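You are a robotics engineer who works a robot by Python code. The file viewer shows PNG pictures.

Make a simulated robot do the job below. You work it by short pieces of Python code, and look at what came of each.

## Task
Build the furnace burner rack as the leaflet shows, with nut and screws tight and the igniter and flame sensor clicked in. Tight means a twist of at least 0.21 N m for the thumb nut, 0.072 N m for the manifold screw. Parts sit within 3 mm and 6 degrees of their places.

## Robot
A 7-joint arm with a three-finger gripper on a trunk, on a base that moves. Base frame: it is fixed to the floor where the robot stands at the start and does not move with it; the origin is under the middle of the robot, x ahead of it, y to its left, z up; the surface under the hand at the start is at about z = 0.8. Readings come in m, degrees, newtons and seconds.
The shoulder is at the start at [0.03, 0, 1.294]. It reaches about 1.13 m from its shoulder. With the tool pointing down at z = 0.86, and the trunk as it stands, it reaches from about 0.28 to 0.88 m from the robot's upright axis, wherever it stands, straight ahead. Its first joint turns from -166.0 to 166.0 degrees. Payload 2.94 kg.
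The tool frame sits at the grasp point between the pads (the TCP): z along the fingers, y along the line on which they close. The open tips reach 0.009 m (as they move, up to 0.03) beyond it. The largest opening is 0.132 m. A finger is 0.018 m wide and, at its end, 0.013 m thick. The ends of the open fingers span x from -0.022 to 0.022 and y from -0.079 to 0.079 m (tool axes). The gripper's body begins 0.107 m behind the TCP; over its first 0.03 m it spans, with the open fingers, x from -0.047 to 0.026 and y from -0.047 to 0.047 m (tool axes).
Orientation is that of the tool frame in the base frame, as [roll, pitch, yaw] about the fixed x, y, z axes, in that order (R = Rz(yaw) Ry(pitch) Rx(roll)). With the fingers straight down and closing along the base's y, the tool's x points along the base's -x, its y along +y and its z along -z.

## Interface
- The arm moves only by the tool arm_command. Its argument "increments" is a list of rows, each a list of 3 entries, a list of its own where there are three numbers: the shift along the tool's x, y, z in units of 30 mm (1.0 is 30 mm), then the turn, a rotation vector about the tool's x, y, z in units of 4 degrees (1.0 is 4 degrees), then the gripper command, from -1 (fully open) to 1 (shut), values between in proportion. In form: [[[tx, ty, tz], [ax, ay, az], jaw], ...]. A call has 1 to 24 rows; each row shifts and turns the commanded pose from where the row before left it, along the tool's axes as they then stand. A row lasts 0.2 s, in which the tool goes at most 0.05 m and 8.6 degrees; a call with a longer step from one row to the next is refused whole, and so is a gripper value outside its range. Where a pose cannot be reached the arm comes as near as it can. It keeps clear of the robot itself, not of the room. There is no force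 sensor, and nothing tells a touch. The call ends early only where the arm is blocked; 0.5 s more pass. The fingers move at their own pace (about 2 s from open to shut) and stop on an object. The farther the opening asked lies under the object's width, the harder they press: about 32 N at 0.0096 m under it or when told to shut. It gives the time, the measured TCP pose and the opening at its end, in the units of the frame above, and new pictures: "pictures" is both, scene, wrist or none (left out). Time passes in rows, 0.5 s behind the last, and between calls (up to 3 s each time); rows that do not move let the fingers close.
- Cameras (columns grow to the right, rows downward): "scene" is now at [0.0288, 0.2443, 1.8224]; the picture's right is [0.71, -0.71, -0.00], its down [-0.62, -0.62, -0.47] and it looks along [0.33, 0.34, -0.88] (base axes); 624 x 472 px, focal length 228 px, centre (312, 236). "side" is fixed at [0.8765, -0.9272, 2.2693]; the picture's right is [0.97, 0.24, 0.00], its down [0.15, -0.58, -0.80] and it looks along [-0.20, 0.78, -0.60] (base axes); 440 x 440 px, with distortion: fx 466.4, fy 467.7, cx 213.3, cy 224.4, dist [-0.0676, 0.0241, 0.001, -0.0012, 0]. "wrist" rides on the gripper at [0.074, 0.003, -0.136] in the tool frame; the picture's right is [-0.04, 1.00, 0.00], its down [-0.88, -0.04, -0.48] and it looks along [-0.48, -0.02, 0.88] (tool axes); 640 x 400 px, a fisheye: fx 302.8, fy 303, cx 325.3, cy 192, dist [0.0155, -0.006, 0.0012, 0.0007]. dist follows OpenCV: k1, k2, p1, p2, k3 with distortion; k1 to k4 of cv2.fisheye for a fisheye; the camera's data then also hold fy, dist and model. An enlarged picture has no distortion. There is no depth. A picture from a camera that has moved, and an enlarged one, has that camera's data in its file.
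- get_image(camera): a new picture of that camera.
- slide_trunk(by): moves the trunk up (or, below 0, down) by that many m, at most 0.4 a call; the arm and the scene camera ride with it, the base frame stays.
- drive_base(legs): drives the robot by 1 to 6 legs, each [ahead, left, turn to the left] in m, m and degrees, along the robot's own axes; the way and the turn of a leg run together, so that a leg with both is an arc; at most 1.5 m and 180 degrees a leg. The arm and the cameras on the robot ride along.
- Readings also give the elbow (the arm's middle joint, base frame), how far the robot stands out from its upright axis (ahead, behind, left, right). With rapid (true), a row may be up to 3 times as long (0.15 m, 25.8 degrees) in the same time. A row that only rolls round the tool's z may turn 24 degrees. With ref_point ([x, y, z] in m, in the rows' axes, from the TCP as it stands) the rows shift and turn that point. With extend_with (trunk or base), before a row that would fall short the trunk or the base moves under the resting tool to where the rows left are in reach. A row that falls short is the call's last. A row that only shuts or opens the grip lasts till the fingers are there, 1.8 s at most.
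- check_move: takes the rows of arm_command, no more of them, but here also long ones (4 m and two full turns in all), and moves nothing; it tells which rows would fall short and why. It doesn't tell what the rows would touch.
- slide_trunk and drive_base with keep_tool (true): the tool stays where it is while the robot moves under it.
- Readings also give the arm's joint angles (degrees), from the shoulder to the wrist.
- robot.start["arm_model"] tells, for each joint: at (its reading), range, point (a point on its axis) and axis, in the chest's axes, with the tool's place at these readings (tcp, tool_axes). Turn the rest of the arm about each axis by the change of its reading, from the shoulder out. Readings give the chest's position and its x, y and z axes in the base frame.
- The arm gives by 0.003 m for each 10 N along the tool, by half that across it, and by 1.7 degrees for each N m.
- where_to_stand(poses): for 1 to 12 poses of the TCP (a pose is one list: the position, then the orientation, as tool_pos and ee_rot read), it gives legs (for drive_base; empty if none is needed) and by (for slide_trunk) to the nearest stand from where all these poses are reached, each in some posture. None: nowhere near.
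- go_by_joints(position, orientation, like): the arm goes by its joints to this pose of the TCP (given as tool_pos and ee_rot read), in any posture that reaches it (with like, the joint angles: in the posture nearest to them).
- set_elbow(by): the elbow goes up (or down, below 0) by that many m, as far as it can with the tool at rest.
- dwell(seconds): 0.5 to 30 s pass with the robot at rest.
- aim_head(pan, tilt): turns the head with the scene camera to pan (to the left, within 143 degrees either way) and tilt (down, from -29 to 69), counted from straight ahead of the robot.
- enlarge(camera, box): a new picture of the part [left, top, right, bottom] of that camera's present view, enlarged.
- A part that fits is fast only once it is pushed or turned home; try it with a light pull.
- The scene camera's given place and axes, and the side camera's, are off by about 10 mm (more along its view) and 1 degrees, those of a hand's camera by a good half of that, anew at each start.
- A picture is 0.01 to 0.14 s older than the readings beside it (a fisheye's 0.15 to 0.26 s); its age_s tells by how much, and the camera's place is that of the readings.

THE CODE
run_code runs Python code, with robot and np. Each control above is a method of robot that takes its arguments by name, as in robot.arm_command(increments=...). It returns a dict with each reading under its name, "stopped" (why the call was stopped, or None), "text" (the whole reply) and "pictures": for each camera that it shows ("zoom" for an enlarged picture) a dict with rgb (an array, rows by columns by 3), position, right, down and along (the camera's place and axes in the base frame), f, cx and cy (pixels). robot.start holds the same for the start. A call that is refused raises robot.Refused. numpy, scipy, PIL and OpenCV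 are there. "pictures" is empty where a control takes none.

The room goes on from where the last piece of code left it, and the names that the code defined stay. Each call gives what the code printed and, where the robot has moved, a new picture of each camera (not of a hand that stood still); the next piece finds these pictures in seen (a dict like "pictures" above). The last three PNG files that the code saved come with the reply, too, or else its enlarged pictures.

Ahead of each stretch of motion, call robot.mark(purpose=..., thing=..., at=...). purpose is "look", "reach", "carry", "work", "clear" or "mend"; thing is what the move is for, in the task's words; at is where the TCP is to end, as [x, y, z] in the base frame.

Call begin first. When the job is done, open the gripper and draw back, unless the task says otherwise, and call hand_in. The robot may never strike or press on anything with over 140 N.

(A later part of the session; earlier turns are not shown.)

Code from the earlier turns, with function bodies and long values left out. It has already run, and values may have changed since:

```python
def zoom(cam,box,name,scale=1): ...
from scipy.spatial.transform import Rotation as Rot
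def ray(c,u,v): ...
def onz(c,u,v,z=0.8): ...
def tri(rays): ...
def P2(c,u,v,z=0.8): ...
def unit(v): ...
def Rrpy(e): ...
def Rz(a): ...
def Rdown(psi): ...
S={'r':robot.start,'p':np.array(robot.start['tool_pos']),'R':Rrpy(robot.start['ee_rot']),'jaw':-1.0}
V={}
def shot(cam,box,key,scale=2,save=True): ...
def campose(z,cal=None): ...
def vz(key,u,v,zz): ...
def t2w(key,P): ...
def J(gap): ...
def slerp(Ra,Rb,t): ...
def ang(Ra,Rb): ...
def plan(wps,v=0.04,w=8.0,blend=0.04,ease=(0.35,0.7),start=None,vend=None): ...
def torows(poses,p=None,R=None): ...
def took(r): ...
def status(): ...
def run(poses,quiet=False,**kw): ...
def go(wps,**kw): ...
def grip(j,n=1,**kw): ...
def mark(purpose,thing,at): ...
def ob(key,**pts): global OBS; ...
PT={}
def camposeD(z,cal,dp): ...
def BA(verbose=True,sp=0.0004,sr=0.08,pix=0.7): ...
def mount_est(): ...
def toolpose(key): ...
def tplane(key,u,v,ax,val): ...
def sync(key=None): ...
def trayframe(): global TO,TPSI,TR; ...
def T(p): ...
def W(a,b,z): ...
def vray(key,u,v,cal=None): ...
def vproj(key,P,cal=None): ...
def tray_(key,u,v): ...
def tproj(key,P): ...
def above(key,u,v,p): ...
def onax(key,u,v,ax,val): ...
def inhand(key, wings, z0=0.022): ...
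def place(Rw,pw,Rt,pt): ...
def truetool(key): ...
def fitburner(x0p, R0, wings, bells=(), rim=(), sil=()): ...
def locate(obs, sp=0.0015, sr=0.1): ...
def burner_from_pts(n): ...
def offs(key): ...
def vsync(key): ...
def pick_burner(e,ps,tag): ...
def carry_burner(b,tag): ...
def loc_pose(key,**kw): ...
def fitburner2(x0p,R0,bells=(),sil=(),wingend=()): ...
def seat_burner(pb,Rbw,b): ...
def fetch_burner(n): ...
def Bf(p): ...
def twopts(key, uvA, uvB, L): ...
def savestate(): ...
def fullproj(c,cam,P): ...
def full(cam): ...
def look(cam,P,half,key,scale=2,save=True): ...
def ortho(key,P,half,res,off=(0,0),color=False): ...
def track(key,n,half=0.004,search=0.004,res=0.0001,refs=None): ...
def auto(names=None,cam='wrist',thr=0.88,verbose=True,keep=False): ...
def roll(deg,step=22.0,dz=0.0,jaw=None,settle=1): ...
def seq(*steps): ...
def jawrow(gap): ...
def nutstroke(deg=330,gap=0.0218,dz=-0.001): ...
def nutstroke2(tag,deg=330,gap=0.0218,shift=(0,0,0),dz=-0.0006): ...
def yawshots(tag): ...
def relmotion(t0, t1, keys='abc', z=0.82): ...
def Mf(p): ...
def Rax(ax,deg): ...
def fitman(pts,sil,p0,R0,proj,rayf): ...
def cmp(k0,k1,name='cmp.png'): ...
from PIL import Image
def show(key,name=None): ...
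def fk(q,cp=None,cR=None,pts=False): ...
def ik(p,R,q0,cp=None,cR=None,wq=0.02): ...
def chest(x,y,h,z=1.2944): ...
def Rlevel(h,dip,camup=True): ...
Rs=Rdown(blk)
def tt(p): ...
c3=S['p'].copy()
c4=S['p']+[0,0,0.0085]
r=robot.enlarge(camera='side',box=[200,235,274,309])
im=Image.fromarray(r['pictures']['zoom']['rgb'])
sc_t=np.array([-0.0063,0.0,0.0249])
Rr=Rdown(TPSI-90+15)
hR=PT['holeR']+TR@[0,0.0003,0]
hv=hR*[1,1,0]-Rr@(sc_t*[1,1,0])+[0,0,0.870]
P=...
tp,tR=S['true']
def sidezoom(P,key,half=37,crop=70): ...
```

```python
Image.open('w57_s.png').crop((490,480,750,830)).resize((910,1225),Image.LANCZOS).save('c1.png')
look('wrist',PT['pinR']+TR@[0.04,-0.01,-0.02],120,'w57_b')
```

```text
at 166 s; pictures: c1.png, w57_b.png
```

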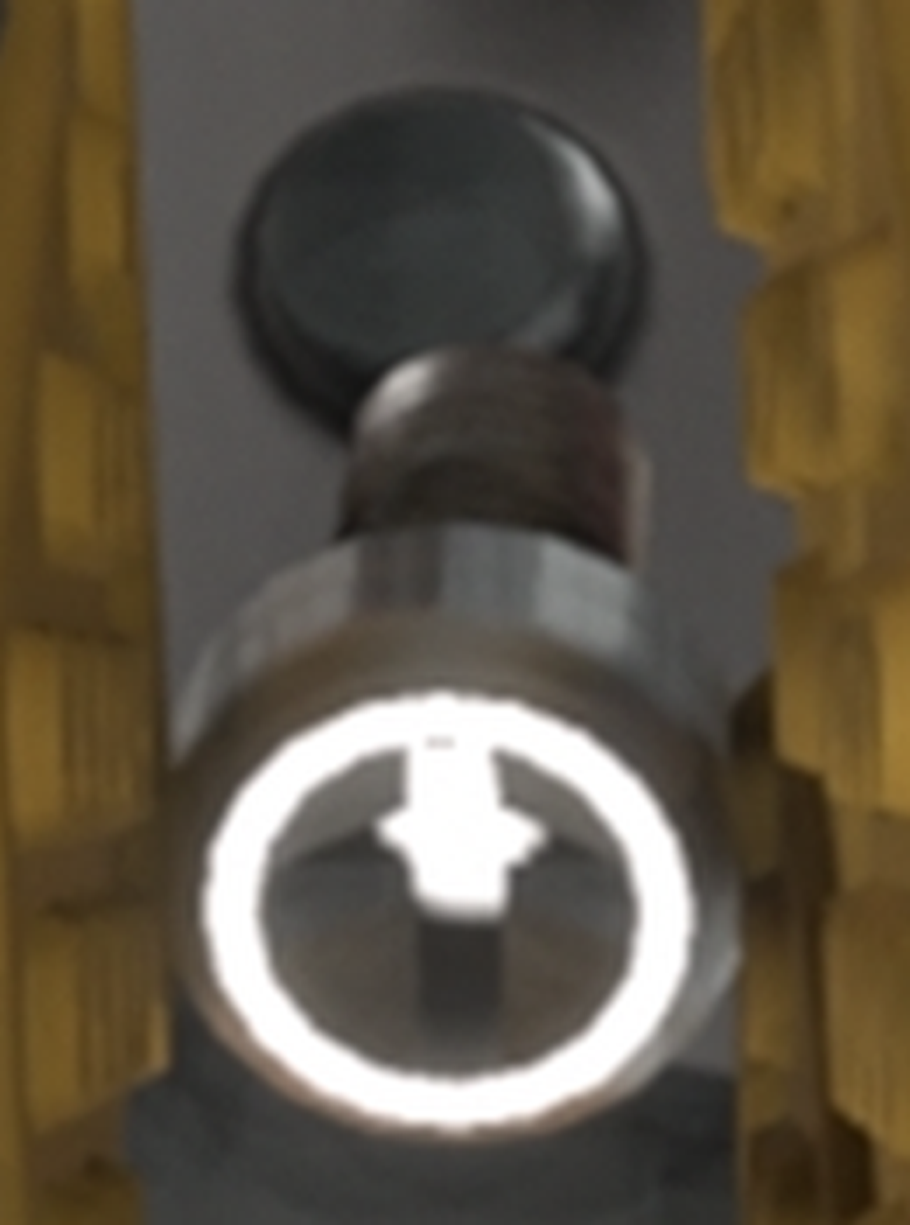

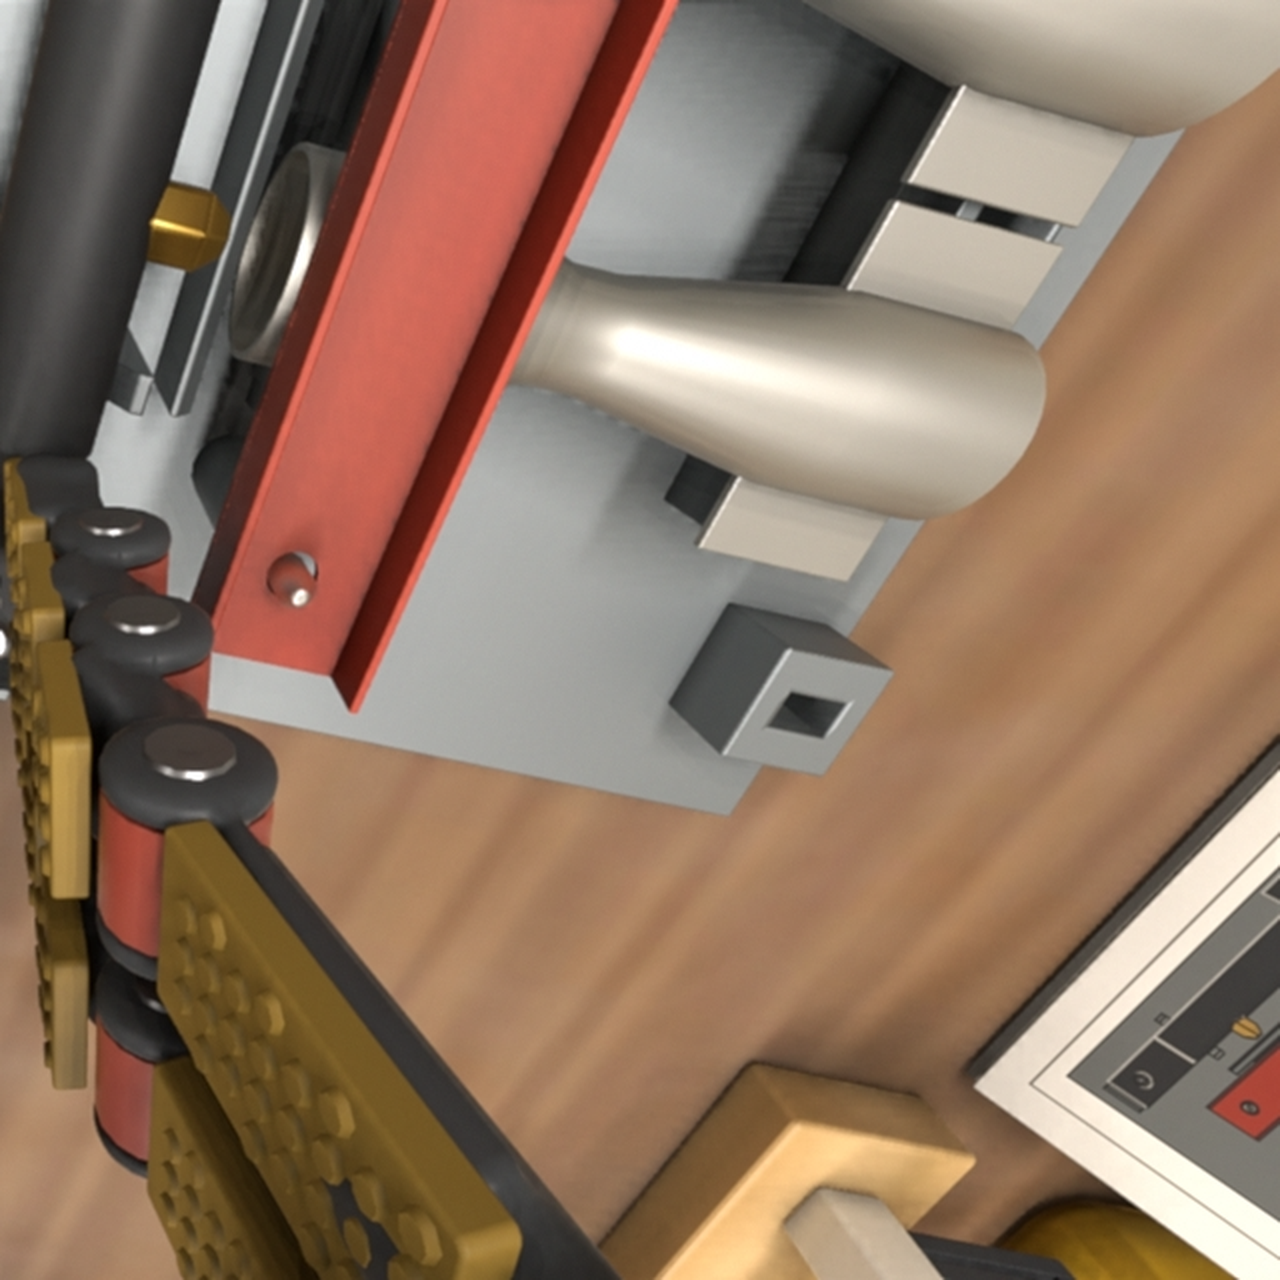

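```python
PT['tabR']=PT['holeR']+TR@[0.0002,0.0006,0.0025];PT['tabL']=PT['holeL']+TR@[0.0002,0.0008,0.0025]
locate([('w57_b','pinR',300,596),('w57_b','sockR',808,715),('w57_b','BR',731,814),('w57_b','sockR3',790,650),('w57_b','sockR4',892,671),('w57_b','sockR1',823,774),('w57_b','sockR2',724,754),('w57_s','tabR',616,557.4)])
tp,tR=offs('w57_s');print(T(tp))
print('hole seen',T(vz('w57_s',616,557.4,0.8203)))
o=V['d57']['off'];print('side FR',vproj('d57',PT['FR'])-o,'tab',vproj('d57',PT['tabR'])-o,'pin',vproj('d57',PT['pinR'])-o)
dd=vproj('d57',PT['FR'])-o-[455,788]
def sray(key,u,v,dd): return vray(key,*(np.array([u,v])+V[key]['off']+dd))
top,e=tri([vray('w57_s',618,740),sray('d57',660,238,dd)]);print('top',T(top),tt(top),e)
tip,e=tri([vray('w57_s',630,613),sray('d57',677,361,dd)]);print('tip',T(tip),tt(tip),e)
print(np.linalg.norm(tip-top),np.degrees(tt(tip)-tt(top))/np.linalg.norm(tip-top))
print('top by z',tplane('w57_s',618,740,2,0.0249),'prev',tplane('w56_s',642,634,2,0.0249),tplane('w55_s',655,645,2,0.0249))
for L in (0.014,0.016,0.018):print(L,tplane('w57_s',630,613,2,0.0249+L))
```

```text
locate [ 1.1956  1.1434 -0.7275] [ 0.0227  0.0477 -0.1125] resid [ 1.1  2.  -0.  -0.2 -1.7  0.9 -0.2 -1.5  1.4 -0.2 -0.2  0.7 -0.9  0.1  0.  -0.5]
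true-cmd [-0.3369  1.0902  0.3277] [ 0.0662  0.3056 -0.014 ]
[-0.0434 -0.1404  0.8703]
hole seen [-0.0418 -0.1474  0.8203]
side FR [ 346.7019 1021.2937] tab [566.7195 650.5787] pin [933.6002 201.7663]
top [-0.0419 -0.1472  0.8437] [-0.0071 -0.0002  0.0266] [0.00023662204641239804, 0.00023662204641217055]
tip [-0.0411 -0.1474  0.8275] [-0.0075  0.0006  0.0428] [0.0001332775334873941, 0.0001332775334872868]
0.01620615759705832 [-1.382   2.8993 57.2057]
top by z [-0.0063  0.0001  0.0249] prev [-0.0063  0.0001  0.0249] [-0.0063  0.0001  0.0249]
0.014 [-0.0057  0.0008  0.0389]
0.016 [-0.0066  0.0008  0.0409]
0.018 [-0.0076  0.0008  0.0429]
at 166 s; pictures: none, as the robot has not moved
```

```python
s_top=np.array([-0.0064,0.0001,0.0252]);s_tip=np.array([-0.0067,0.0008,0.0412])
def align(R,d,to=np.array([0,0,-1.])):
    v=unit(R@d);ax=np.cross(v,to);return Rot.from_rotvec(unit(ax)*np.arcsin(np.linalg.norm(ax))).as_matrix()@R
def servo(pw,pt,Rw,tp,tR,kz=1.0):
    "command that brings tool point pt to pw with true orientation Rw, given the present true pose"
    dp=(tp-S['p'])*[1,1,kz];dR=tR@S['R'].T
    return pw-Rw@pt-dp,dR.T@Rw
Rw=align(tR,s_tip-s_top)
hR=PT['holeR']+TR@[0,0.0003,0]
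c,Rc=servo(np.r_[hR[:2],0.8218],s_tip,Rw,tp,tR)
print(T(c)-T(S['p']))
P=plan([(c,Rc,None)],v=0.003,w=1.2,ease=(0.6,))
run(P+[P[-1]]*3)
def relocR(key,tabuv=None):
    auto(['BR','sockR','sockR1','sockR2','sockR3','sockR4','pinR'])
ob('w57_b',pinR=(300,596),sockR=(808,715),BR=(731,814),sockR3=(790,650),sockR4=(892,671),sockR1=(823,774),sockR2=(724,754))
relocR(0);tp,tR=S['true']
look('wrist',tp+tR@[-0.0065,0,0.035],55,'w58_s');sidezoom(PT['holeR']+[0,0,0.045],'d58')
print('tip',T(tp+tR@s_tip),'top',T(tp+tR@s_top),'hole',T(hR))
```

```text
[ 0.0009 -0.0012 -0.0072]
7 rows
t 167.8 pos [0.2868, 0.6867, 0.8677] rot [-178.4, -1.4, 130.0] gap 0.0097 j [-20.5, 37.8, 24.1, 110.0, 9.3, 9.6, 82.4] stop None
  meas-cmd mm [0.6999 3.1669 4.9139] deg [ 0.8979 -0.1778  0.0288] base [-0.0706, 0.3687, 20.9] chest z 1.2962
tracked [('BR', 0.2), ('sockR1', 0.6), ('sockR2', 1.7), ('sockR3', 2.1), ('sockR4', 0.9), ('pinR', 1.4)]
true-cmd [1.9264 4.2672 5.5806] [ 0.9044 -0.0228  0.0421]
  true TCP in tray [-0.0391 -0.1397  0.8684]
tip [-0.0381 -0.1453  0.827 ] top [-0.0383 -0.1455  0.843 ] hole [-0.042  -0.1477  0.8177]
at 168 s; pictures: scene, wrist, side, w58_s.png, d58.png
```

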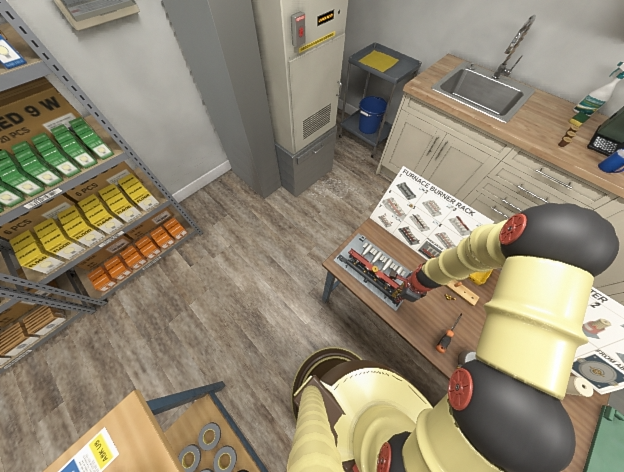

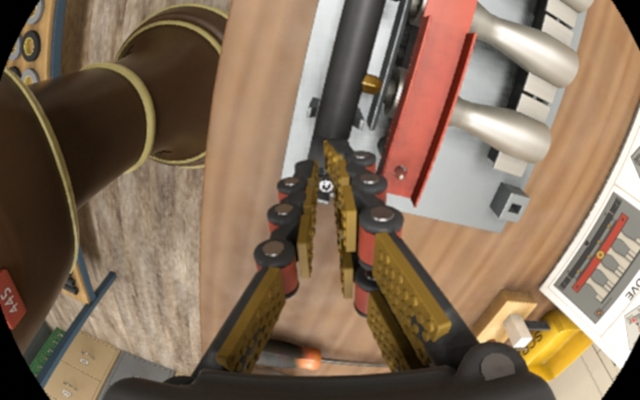

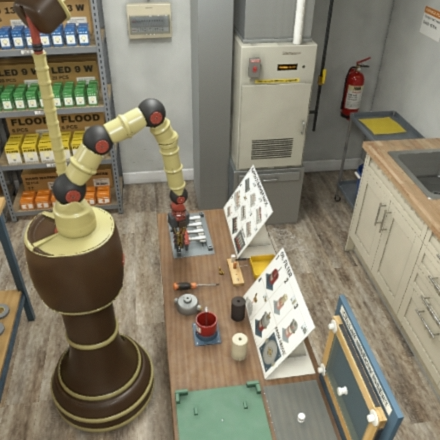

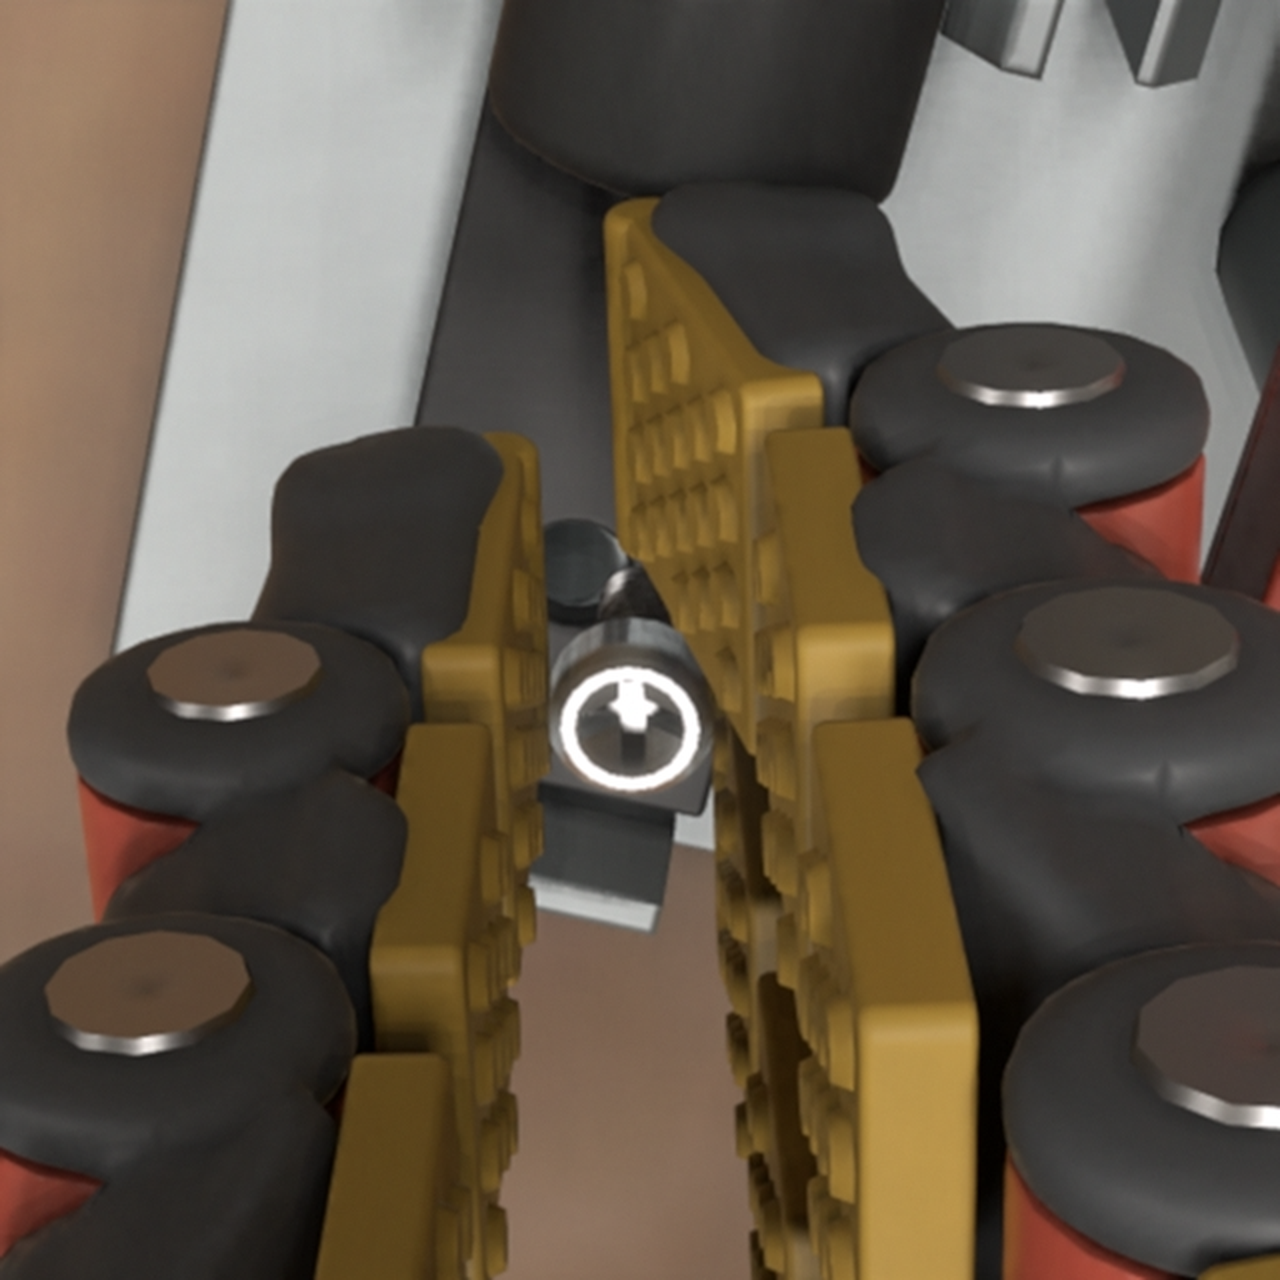

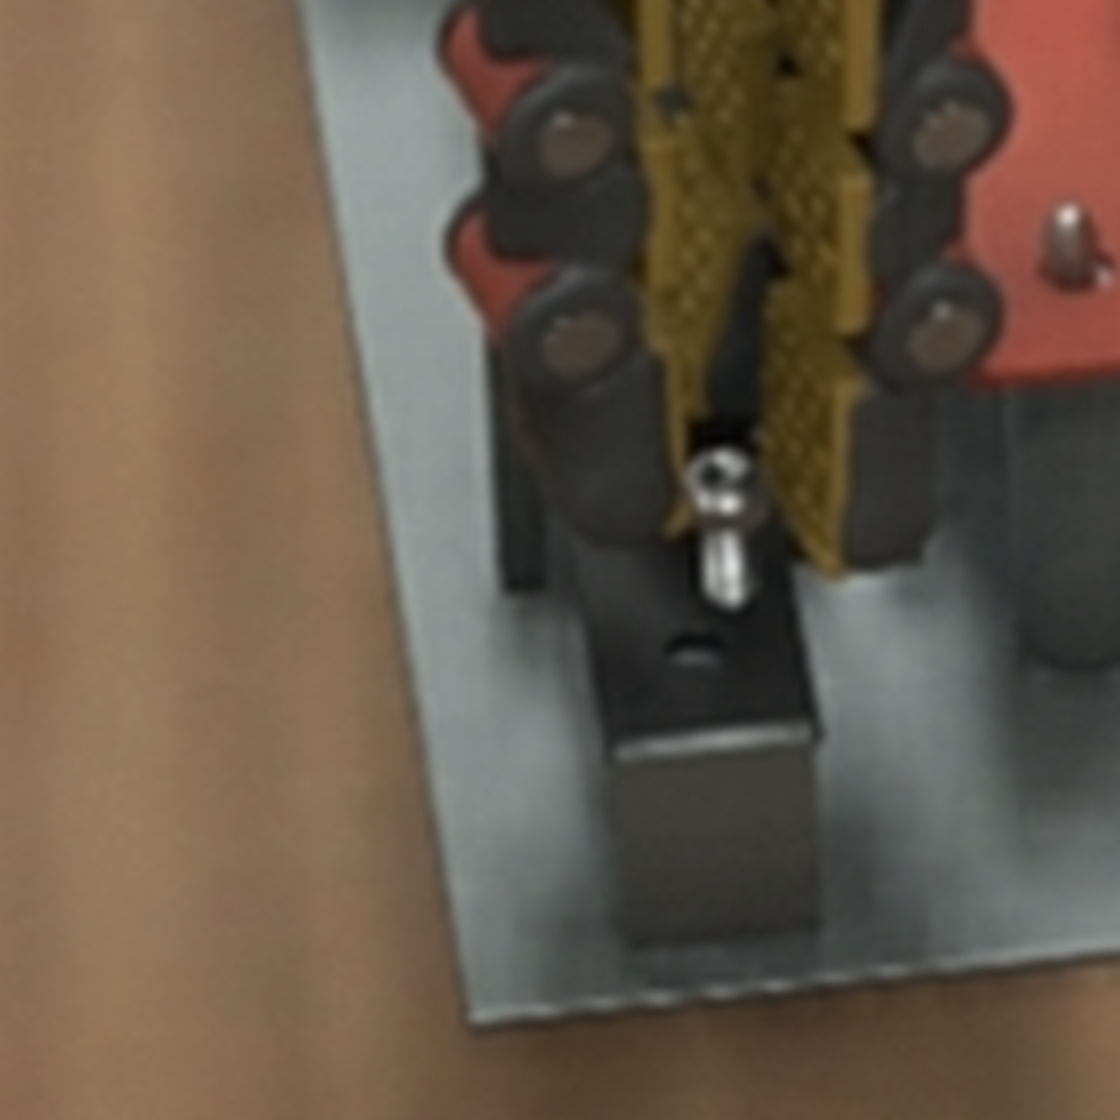

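```python
for z in (0.835,0.838,0.841):print(z,T(vz('w51_r',628,556,z)),T(vz('w58_s',695,199,z)),T(vz('w57_s',735,197,z)))
print('sides',[T(vz('w51_r',u,v,0.829)) for u,v in [(472,572),(783,566)]],[T(vz('w58_s',u,v,0.829)) for u,v in [(490,95),(890,197)]],[T(vz('w57_s',u,v,0.829)) for u,v in [(540,80),(940,190)]])
print('tab inner end',T(vz('w51_r',798,604,0.8203)))
for x,y in [(0.022,0.0045),(0.022,0.0175),(0.009,-0.0045)]:print(T(tp+tR@[x,y,0.027]))
print('plate R',[T(vz('w58_s',u,v,0.825)) for u,v in [(660,906),(655,932),(540,880)]],'tab end',T(vz('w58_s',703,813,0.8203)))
print('plate L',T(vz('w51_l',548,727,0.825)))
dd=vproj('d58',PT['tabR'])-V['d58']['off']-[697,657]
p,e=tri([vray('w58_s',655,932),sray('d58',808,738,dd)]);print('plate corner',T(p),e)
print(T(vz('d58',*(np.array([820,922])+V['d58']['off']+dd),0.7983)), T(above('d58',*(np.array([808,738])+V['d58']['off']+dd),vz('d58',*(np.array([820,922])+V['d58']['off']+dd),0.7983))))
```

```text
0.835 [-0.0434 -0.1192  0.835 ] [-0.0411 -0.1196  0.835 ] [-0.0418 -0.1199  0.835 ]
0.838 [-0.044  -0.1193  0.838 ] [-0.0413 -0.1186  0.838 ] [-0.0422 -0.119   0.838 ]
0.841 [-0.0447 -0.1193  0.841 ] [-0.0415 -0.1177  0.841 ] [-0.0425 -0.118   0.841 ]
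sides [array([-0.0309, -0.1184,  0.829 ]), array([-0.0531, -0.1182,  0.829 ])] [array([-0.0524, -0.1185,  0.829 ]), array([-0.0309, -0.1189,  0.829 ])] [array([-0.0526, -0.118 ,  0.829 ]), array([-0.0307, -0.119 ,  0.829 ])]
tab inner end [-0.0529 -0.1156  0.8203]
[-0.0414 -0.1169  0.8418]
[-0.0289 -0.1135  0.8414]
[-0.0468 -0.1318  0.8418]
plate R [array([-0.0323, -0.1653,  0.825 ]), array([-0.0322, -0.1671,  0.825 ]), array([-0.0396, -0.1653,  0.825 ])] tab end [-0.0308 -0.161   0.8203]
plate L [-0.0325  0.1668  0.825 ]
plate corner [-0.0325 -0.1672  0.8247] [0.0003400166680190658, 0.0003400166680189603]
[-0.0325 -0.1648  0.7983] [-0.0327 -0.1648  0.8227]
at 168 s; pictures: none, as the robot has not moved
```

```python
Rr2=align(Rdown(TPSI-90+72),s_tip-s_top)
hv=np.r_[hR[:2],0.8315]-Rr2@s_tip
mark('mend','manifold screw',hv)
up=S['p']+[0,0,0.0105]
P=plan([(up,S['R'],None)],v=0.006,ease=(0.6,))
P+=plan([(hv,Rr2,None)],w=8.4,ease=(0.5,),start=P[-1])
run(P+[P[-1]]*3)
auto(['BR','sockR','sockR1','sockR2','sockR3','sockR4','pinR','FR','wing','pinL','sockL','BL','FL'])
tp,tR=S['true']
look('wrist',tp+tR@[-0.0065,0,0.035],55,'w59_s');sidezoom(PT['holeR']+[0,0,0.045],'d59');look('scene',PT['holeR'],52,'s59')
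print('tip',T(tp+tR@s_tip),'top',T(tp+tR@s_top),'hole',T(hR))
```

```text
14 rows
t 170.7 pos [0.2822, 0.6786, 0.8747] rot [-177.7, -0.8, -172.9] gap 0.0089 j [-22.0, 36.5, 24.8, 111.1, -8.0, 9.5, 43.9] stop None
  meas-cmd mm [-0.5955 -1.1119  1.8861] deg [ 0.2369 -0.246   0.1389] base [-0.0706, 0.3687, 20.9] chest z 1.297
tracked [('FR', 0.2)]
true-cmd [ 0.2471 -0.5045 -0.3247] [ 0.1534 -0.0822  0.1415]
  true TCP in tray [-0.0473 -0.1454  0.8725]
tip [-0.0418 -0.1481  0.8312] top [-0.0419 -0.1482  0.8472] hole [-0.042  -0.1477  0.8177]
at 171 s; pictures: scene, wrist, side, w59_s.png, d59.png, s59.png
```

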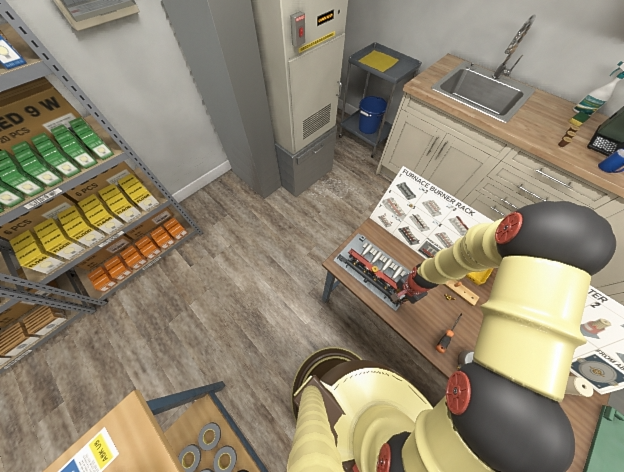

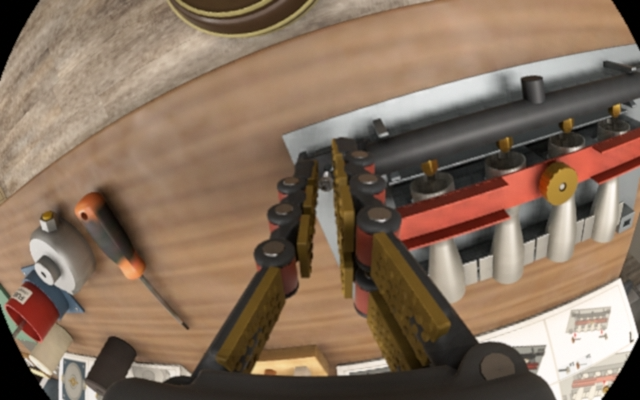

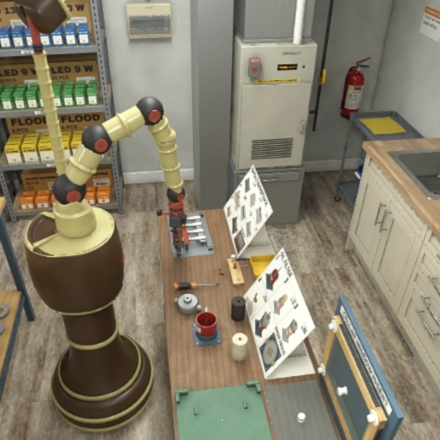

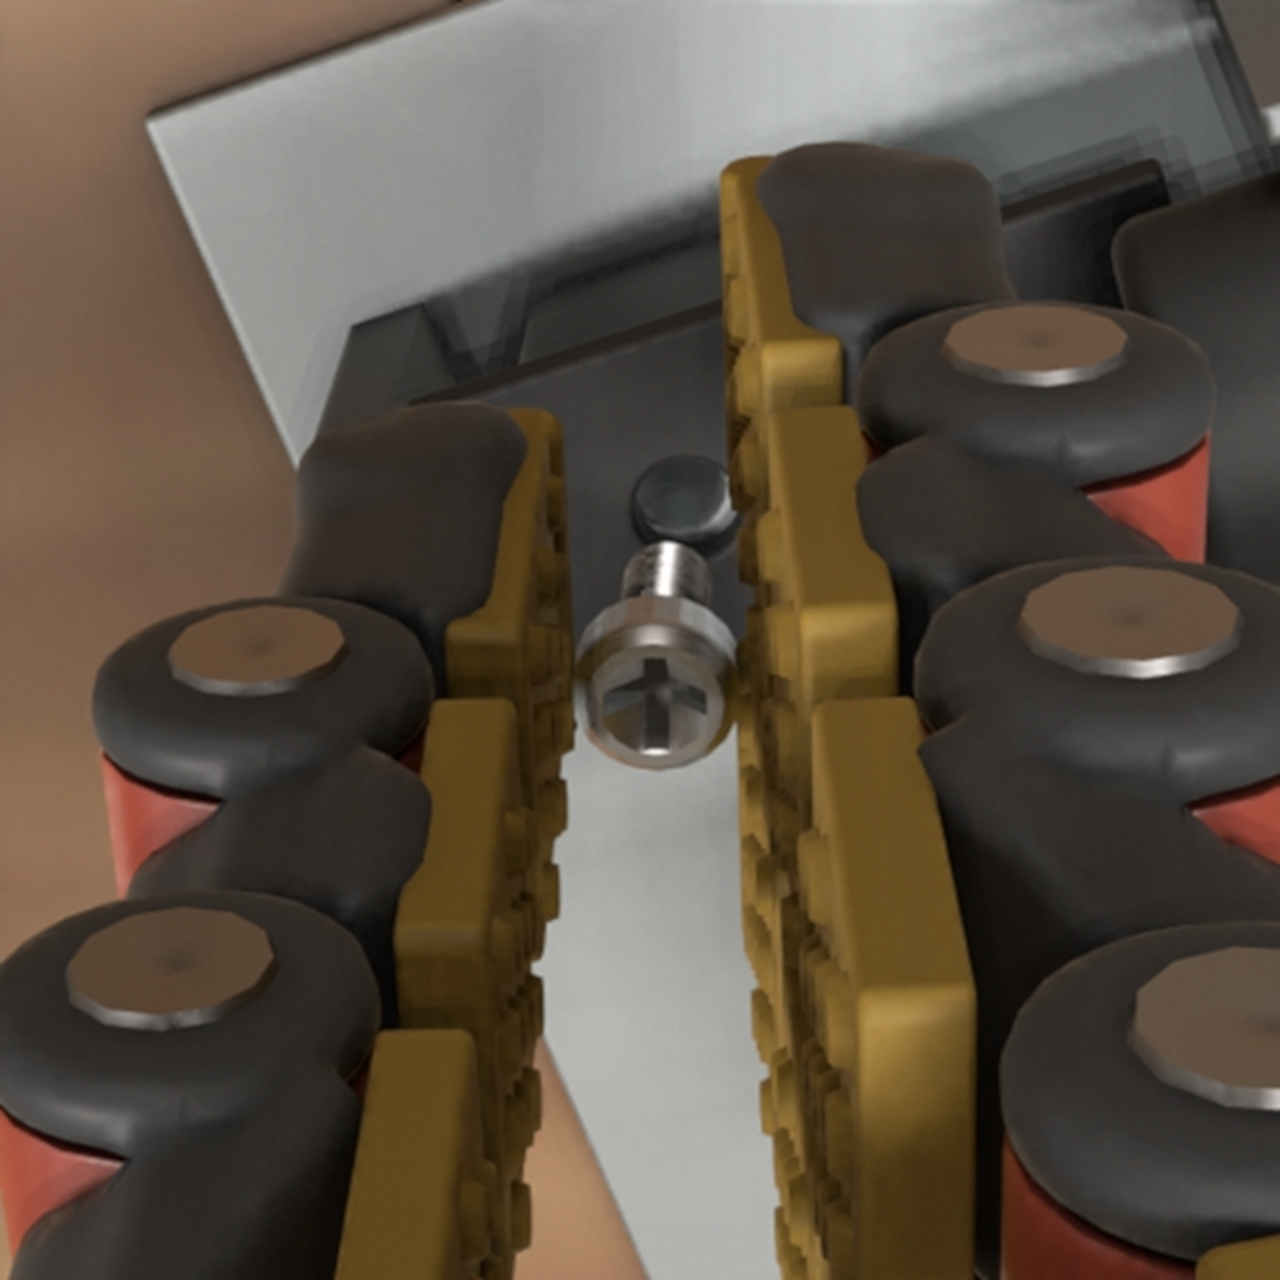

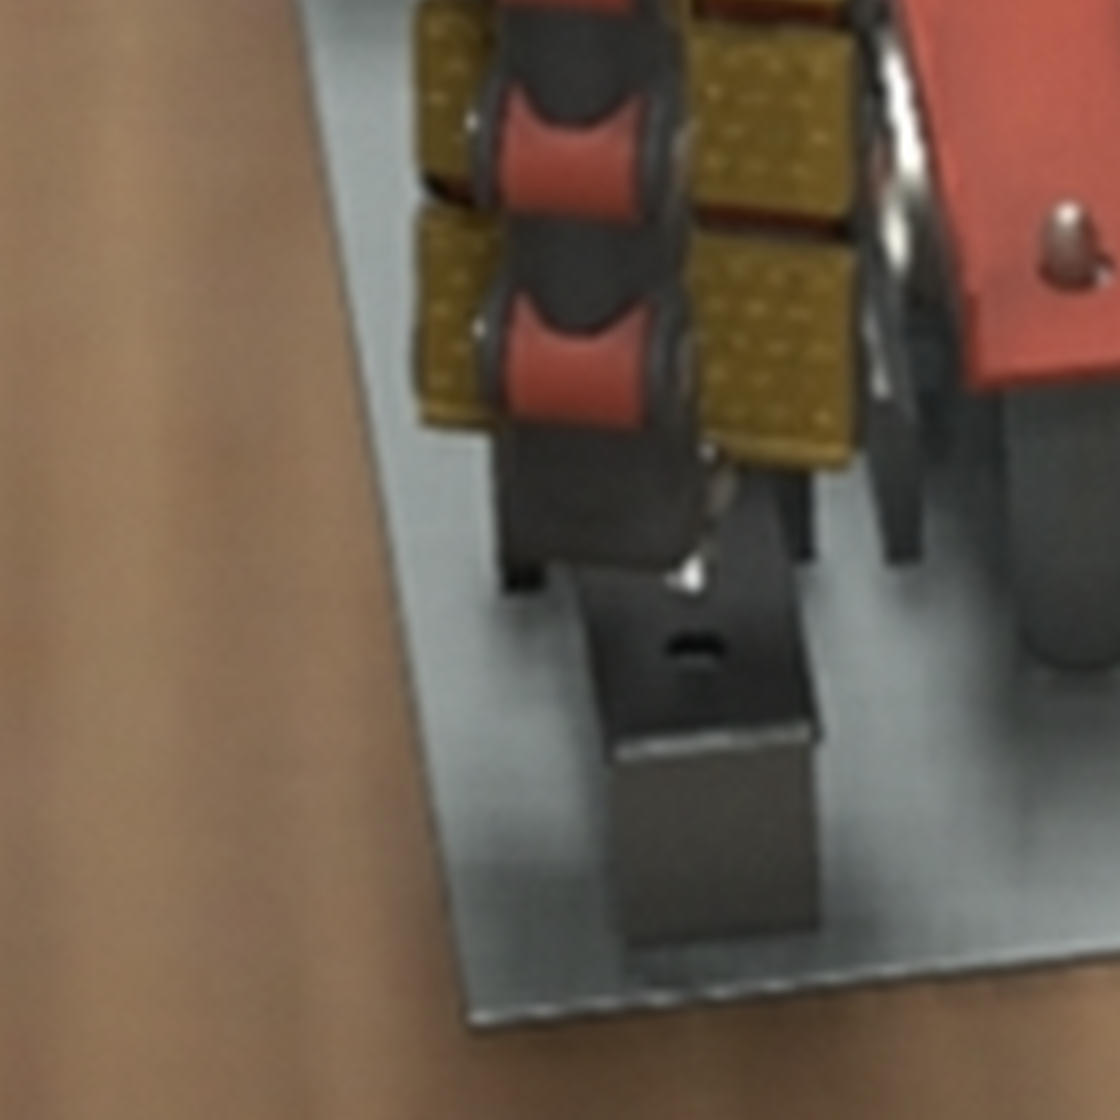

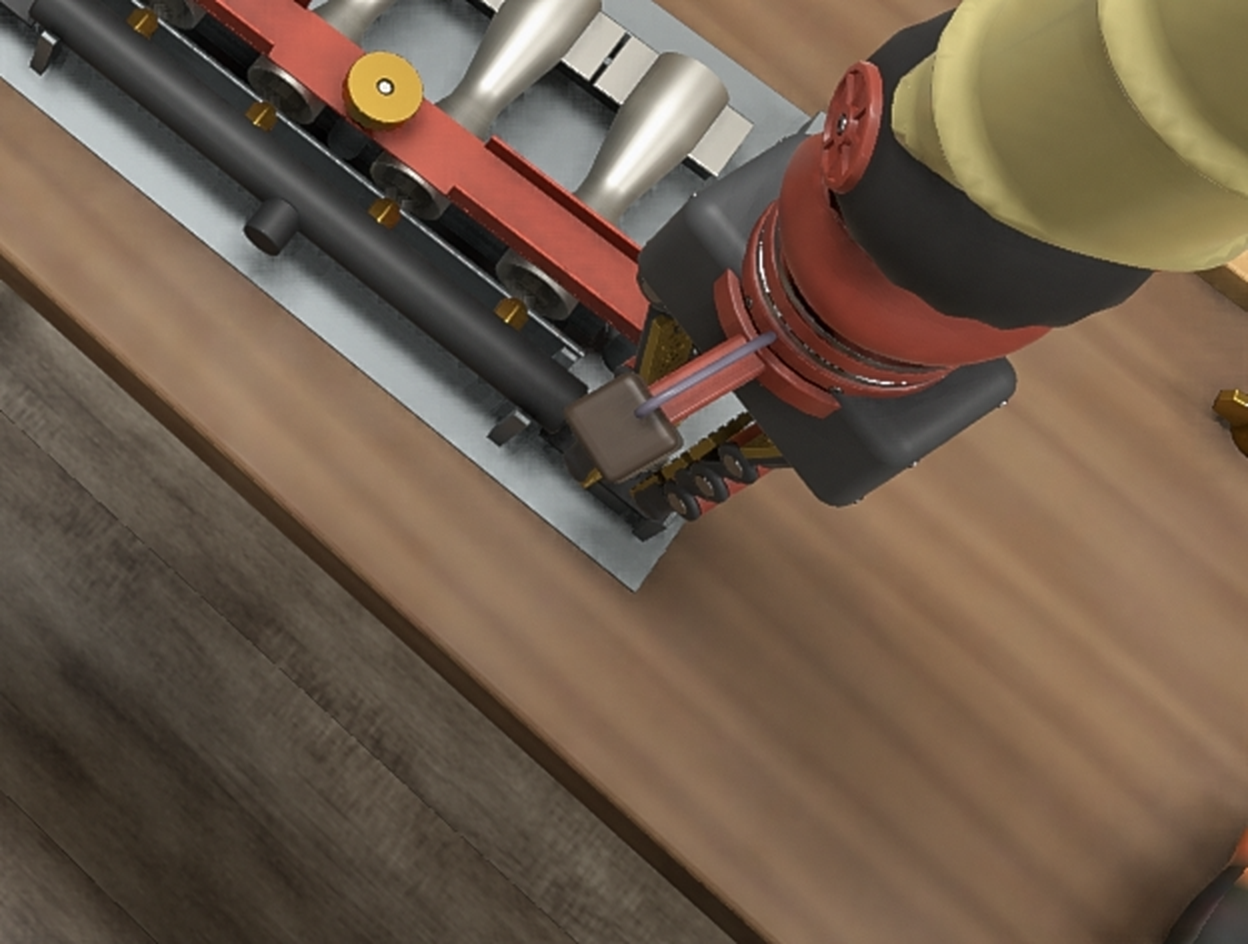

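```python
look('wrist',PT['stud'],90,'w59_n');look('wrist',PT['sdHole'],90,'w59_d')
for k,ns in [('w59_n',['stud','sockL','pinL','tA','tB','tC','tD','fA','fB']),('w59_d',['sdHole','headHole','sdTip']),('w59_s',['FR','tabR'])]:
    print(k,{n:vproj(k,PT[n]).round().tolist() for n in ns})
```

```text
w59_n {'stud': [509.0, 638.0], 'sockL': [1045.0, 816.0], 'pinL': [1498.0, 356.0], 'tA': [416.0, 869.0], 'tB': [292.0, 897.0], 'tC': [144.0, 929.0], 'tD': [32.0, 954.0], 'fA': [112.0, 622.0], 'fB': [-19.0, 658.0]}
w59_d {'sdHole': [577.0, 239.0], 'headHole': [392.0, 392.0], 'sdTip': [827.0, 454.0]}
w59_s {'FR': [144.0, 118.0], 'tabR': [686.0, 496.0]}
at 171 s; pictures: w59_n.png, w59_d.png
```

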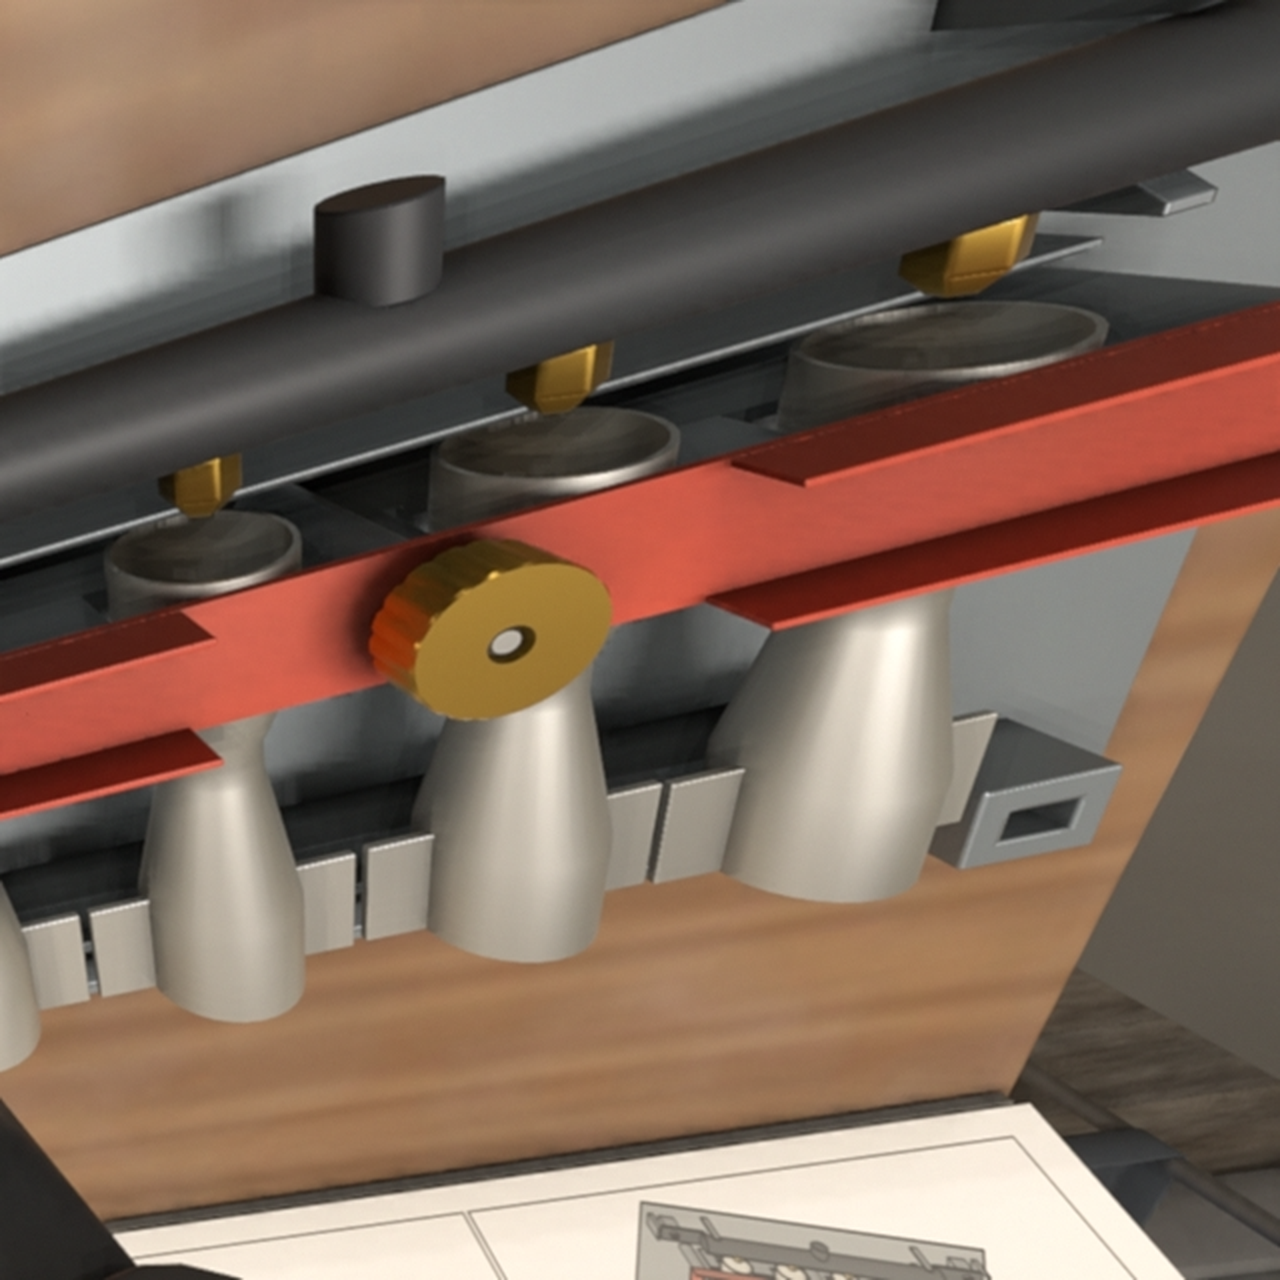

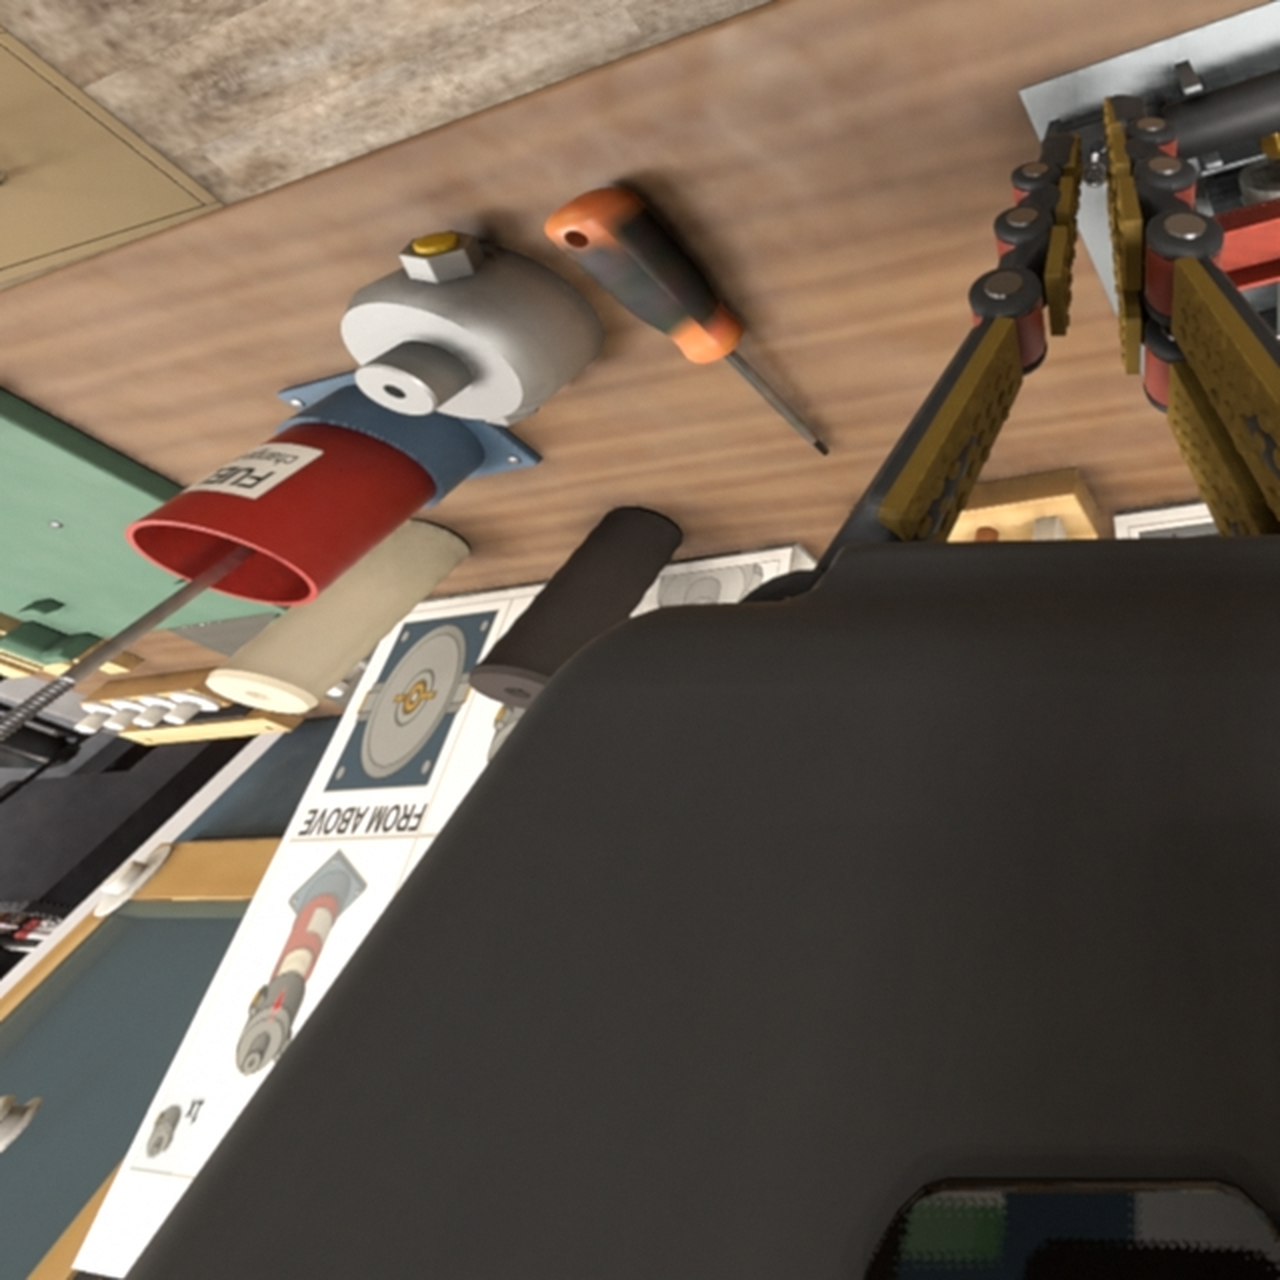

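```python
locate([('w59_n','stud',507,642),('w59_n','sockL',1042,820),('w59_d','sdHole',576,238),('w59_d','headHole',393,392),('w59_d','sdTip',827,454),('w59_s','FR',146,121),('w59_s','tabR',686,506)])
tp,tR=offs('w59_s');print('tip',T(tp+tR@s_tip),'top',T(tp+tR@s_top),'hole',T(hR),T(vz('w59_s',686,506,0.8203)))
print(tplane('w59_s',655,706,2,0.0252),tplane('w59_s',667,575,2,0.0412))
Rw=align(tR,s_tip-s_top)
c,Rc=servo(np.r_[hR[:2],0.8215],s_tip,tR,tp,tR)
print(T(c)-T(S['p']))
P=plan([(c,Rc,None)],v=0.004,w=1.2,ease=(0.6,))
run(P+[P[-1]]*3)
look('wrist',c+Rc@[-0.0065,0,0.035],55,'w60_s');sidezoom(PT['holeR']+[0,0,0.045],'d60');look('wrist',PT['stud'],90,'w60_n')
```

```text
locate [ 0.6709 -0.5252  0.4163] [-0.0252 -0.0547  0.0815] resid [ 0.3  0.2  0.   0.1  1.   0.5 -0.7 -0.1 -0.  -0.3 -0.4  2.1  0.2 -2.1]
true-cmd [-0.2556 -0.5736 -0.2695] [ 0.1355 -0.1178  0.2224]
tip [-0.0423 -0.148   0.8312] top [-0.0423 -0.148   0.8473] hole [-0.042  -0.1477  0.8177] [-0.0416 -0.1474  0.8203]
[-0.0065  0.0001  0.0252] [-0.0066  0.0008  0.0412]
[ 0.0003  0.0003 -0.0097]
7 rows
t 172.3 pos [0.2837, 0.679, 0.8636] rot [-177.7, -0.8, -172.9] gap 0.0089 j [-22.0, 37.6, 25.3, 110.1, -8.6, 8.9, 44.5] stop None
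  meas-cmd mm [ 0.7347 -1.1643  0.5286] deg [ 0.2369 -0.246   0.1389] base [-0.0706, 0.3687, 20.9] chest z 1.297
at 172 s; pictures: scene, wrist, side, w60_s.png, d60.png, w60_n.png
```

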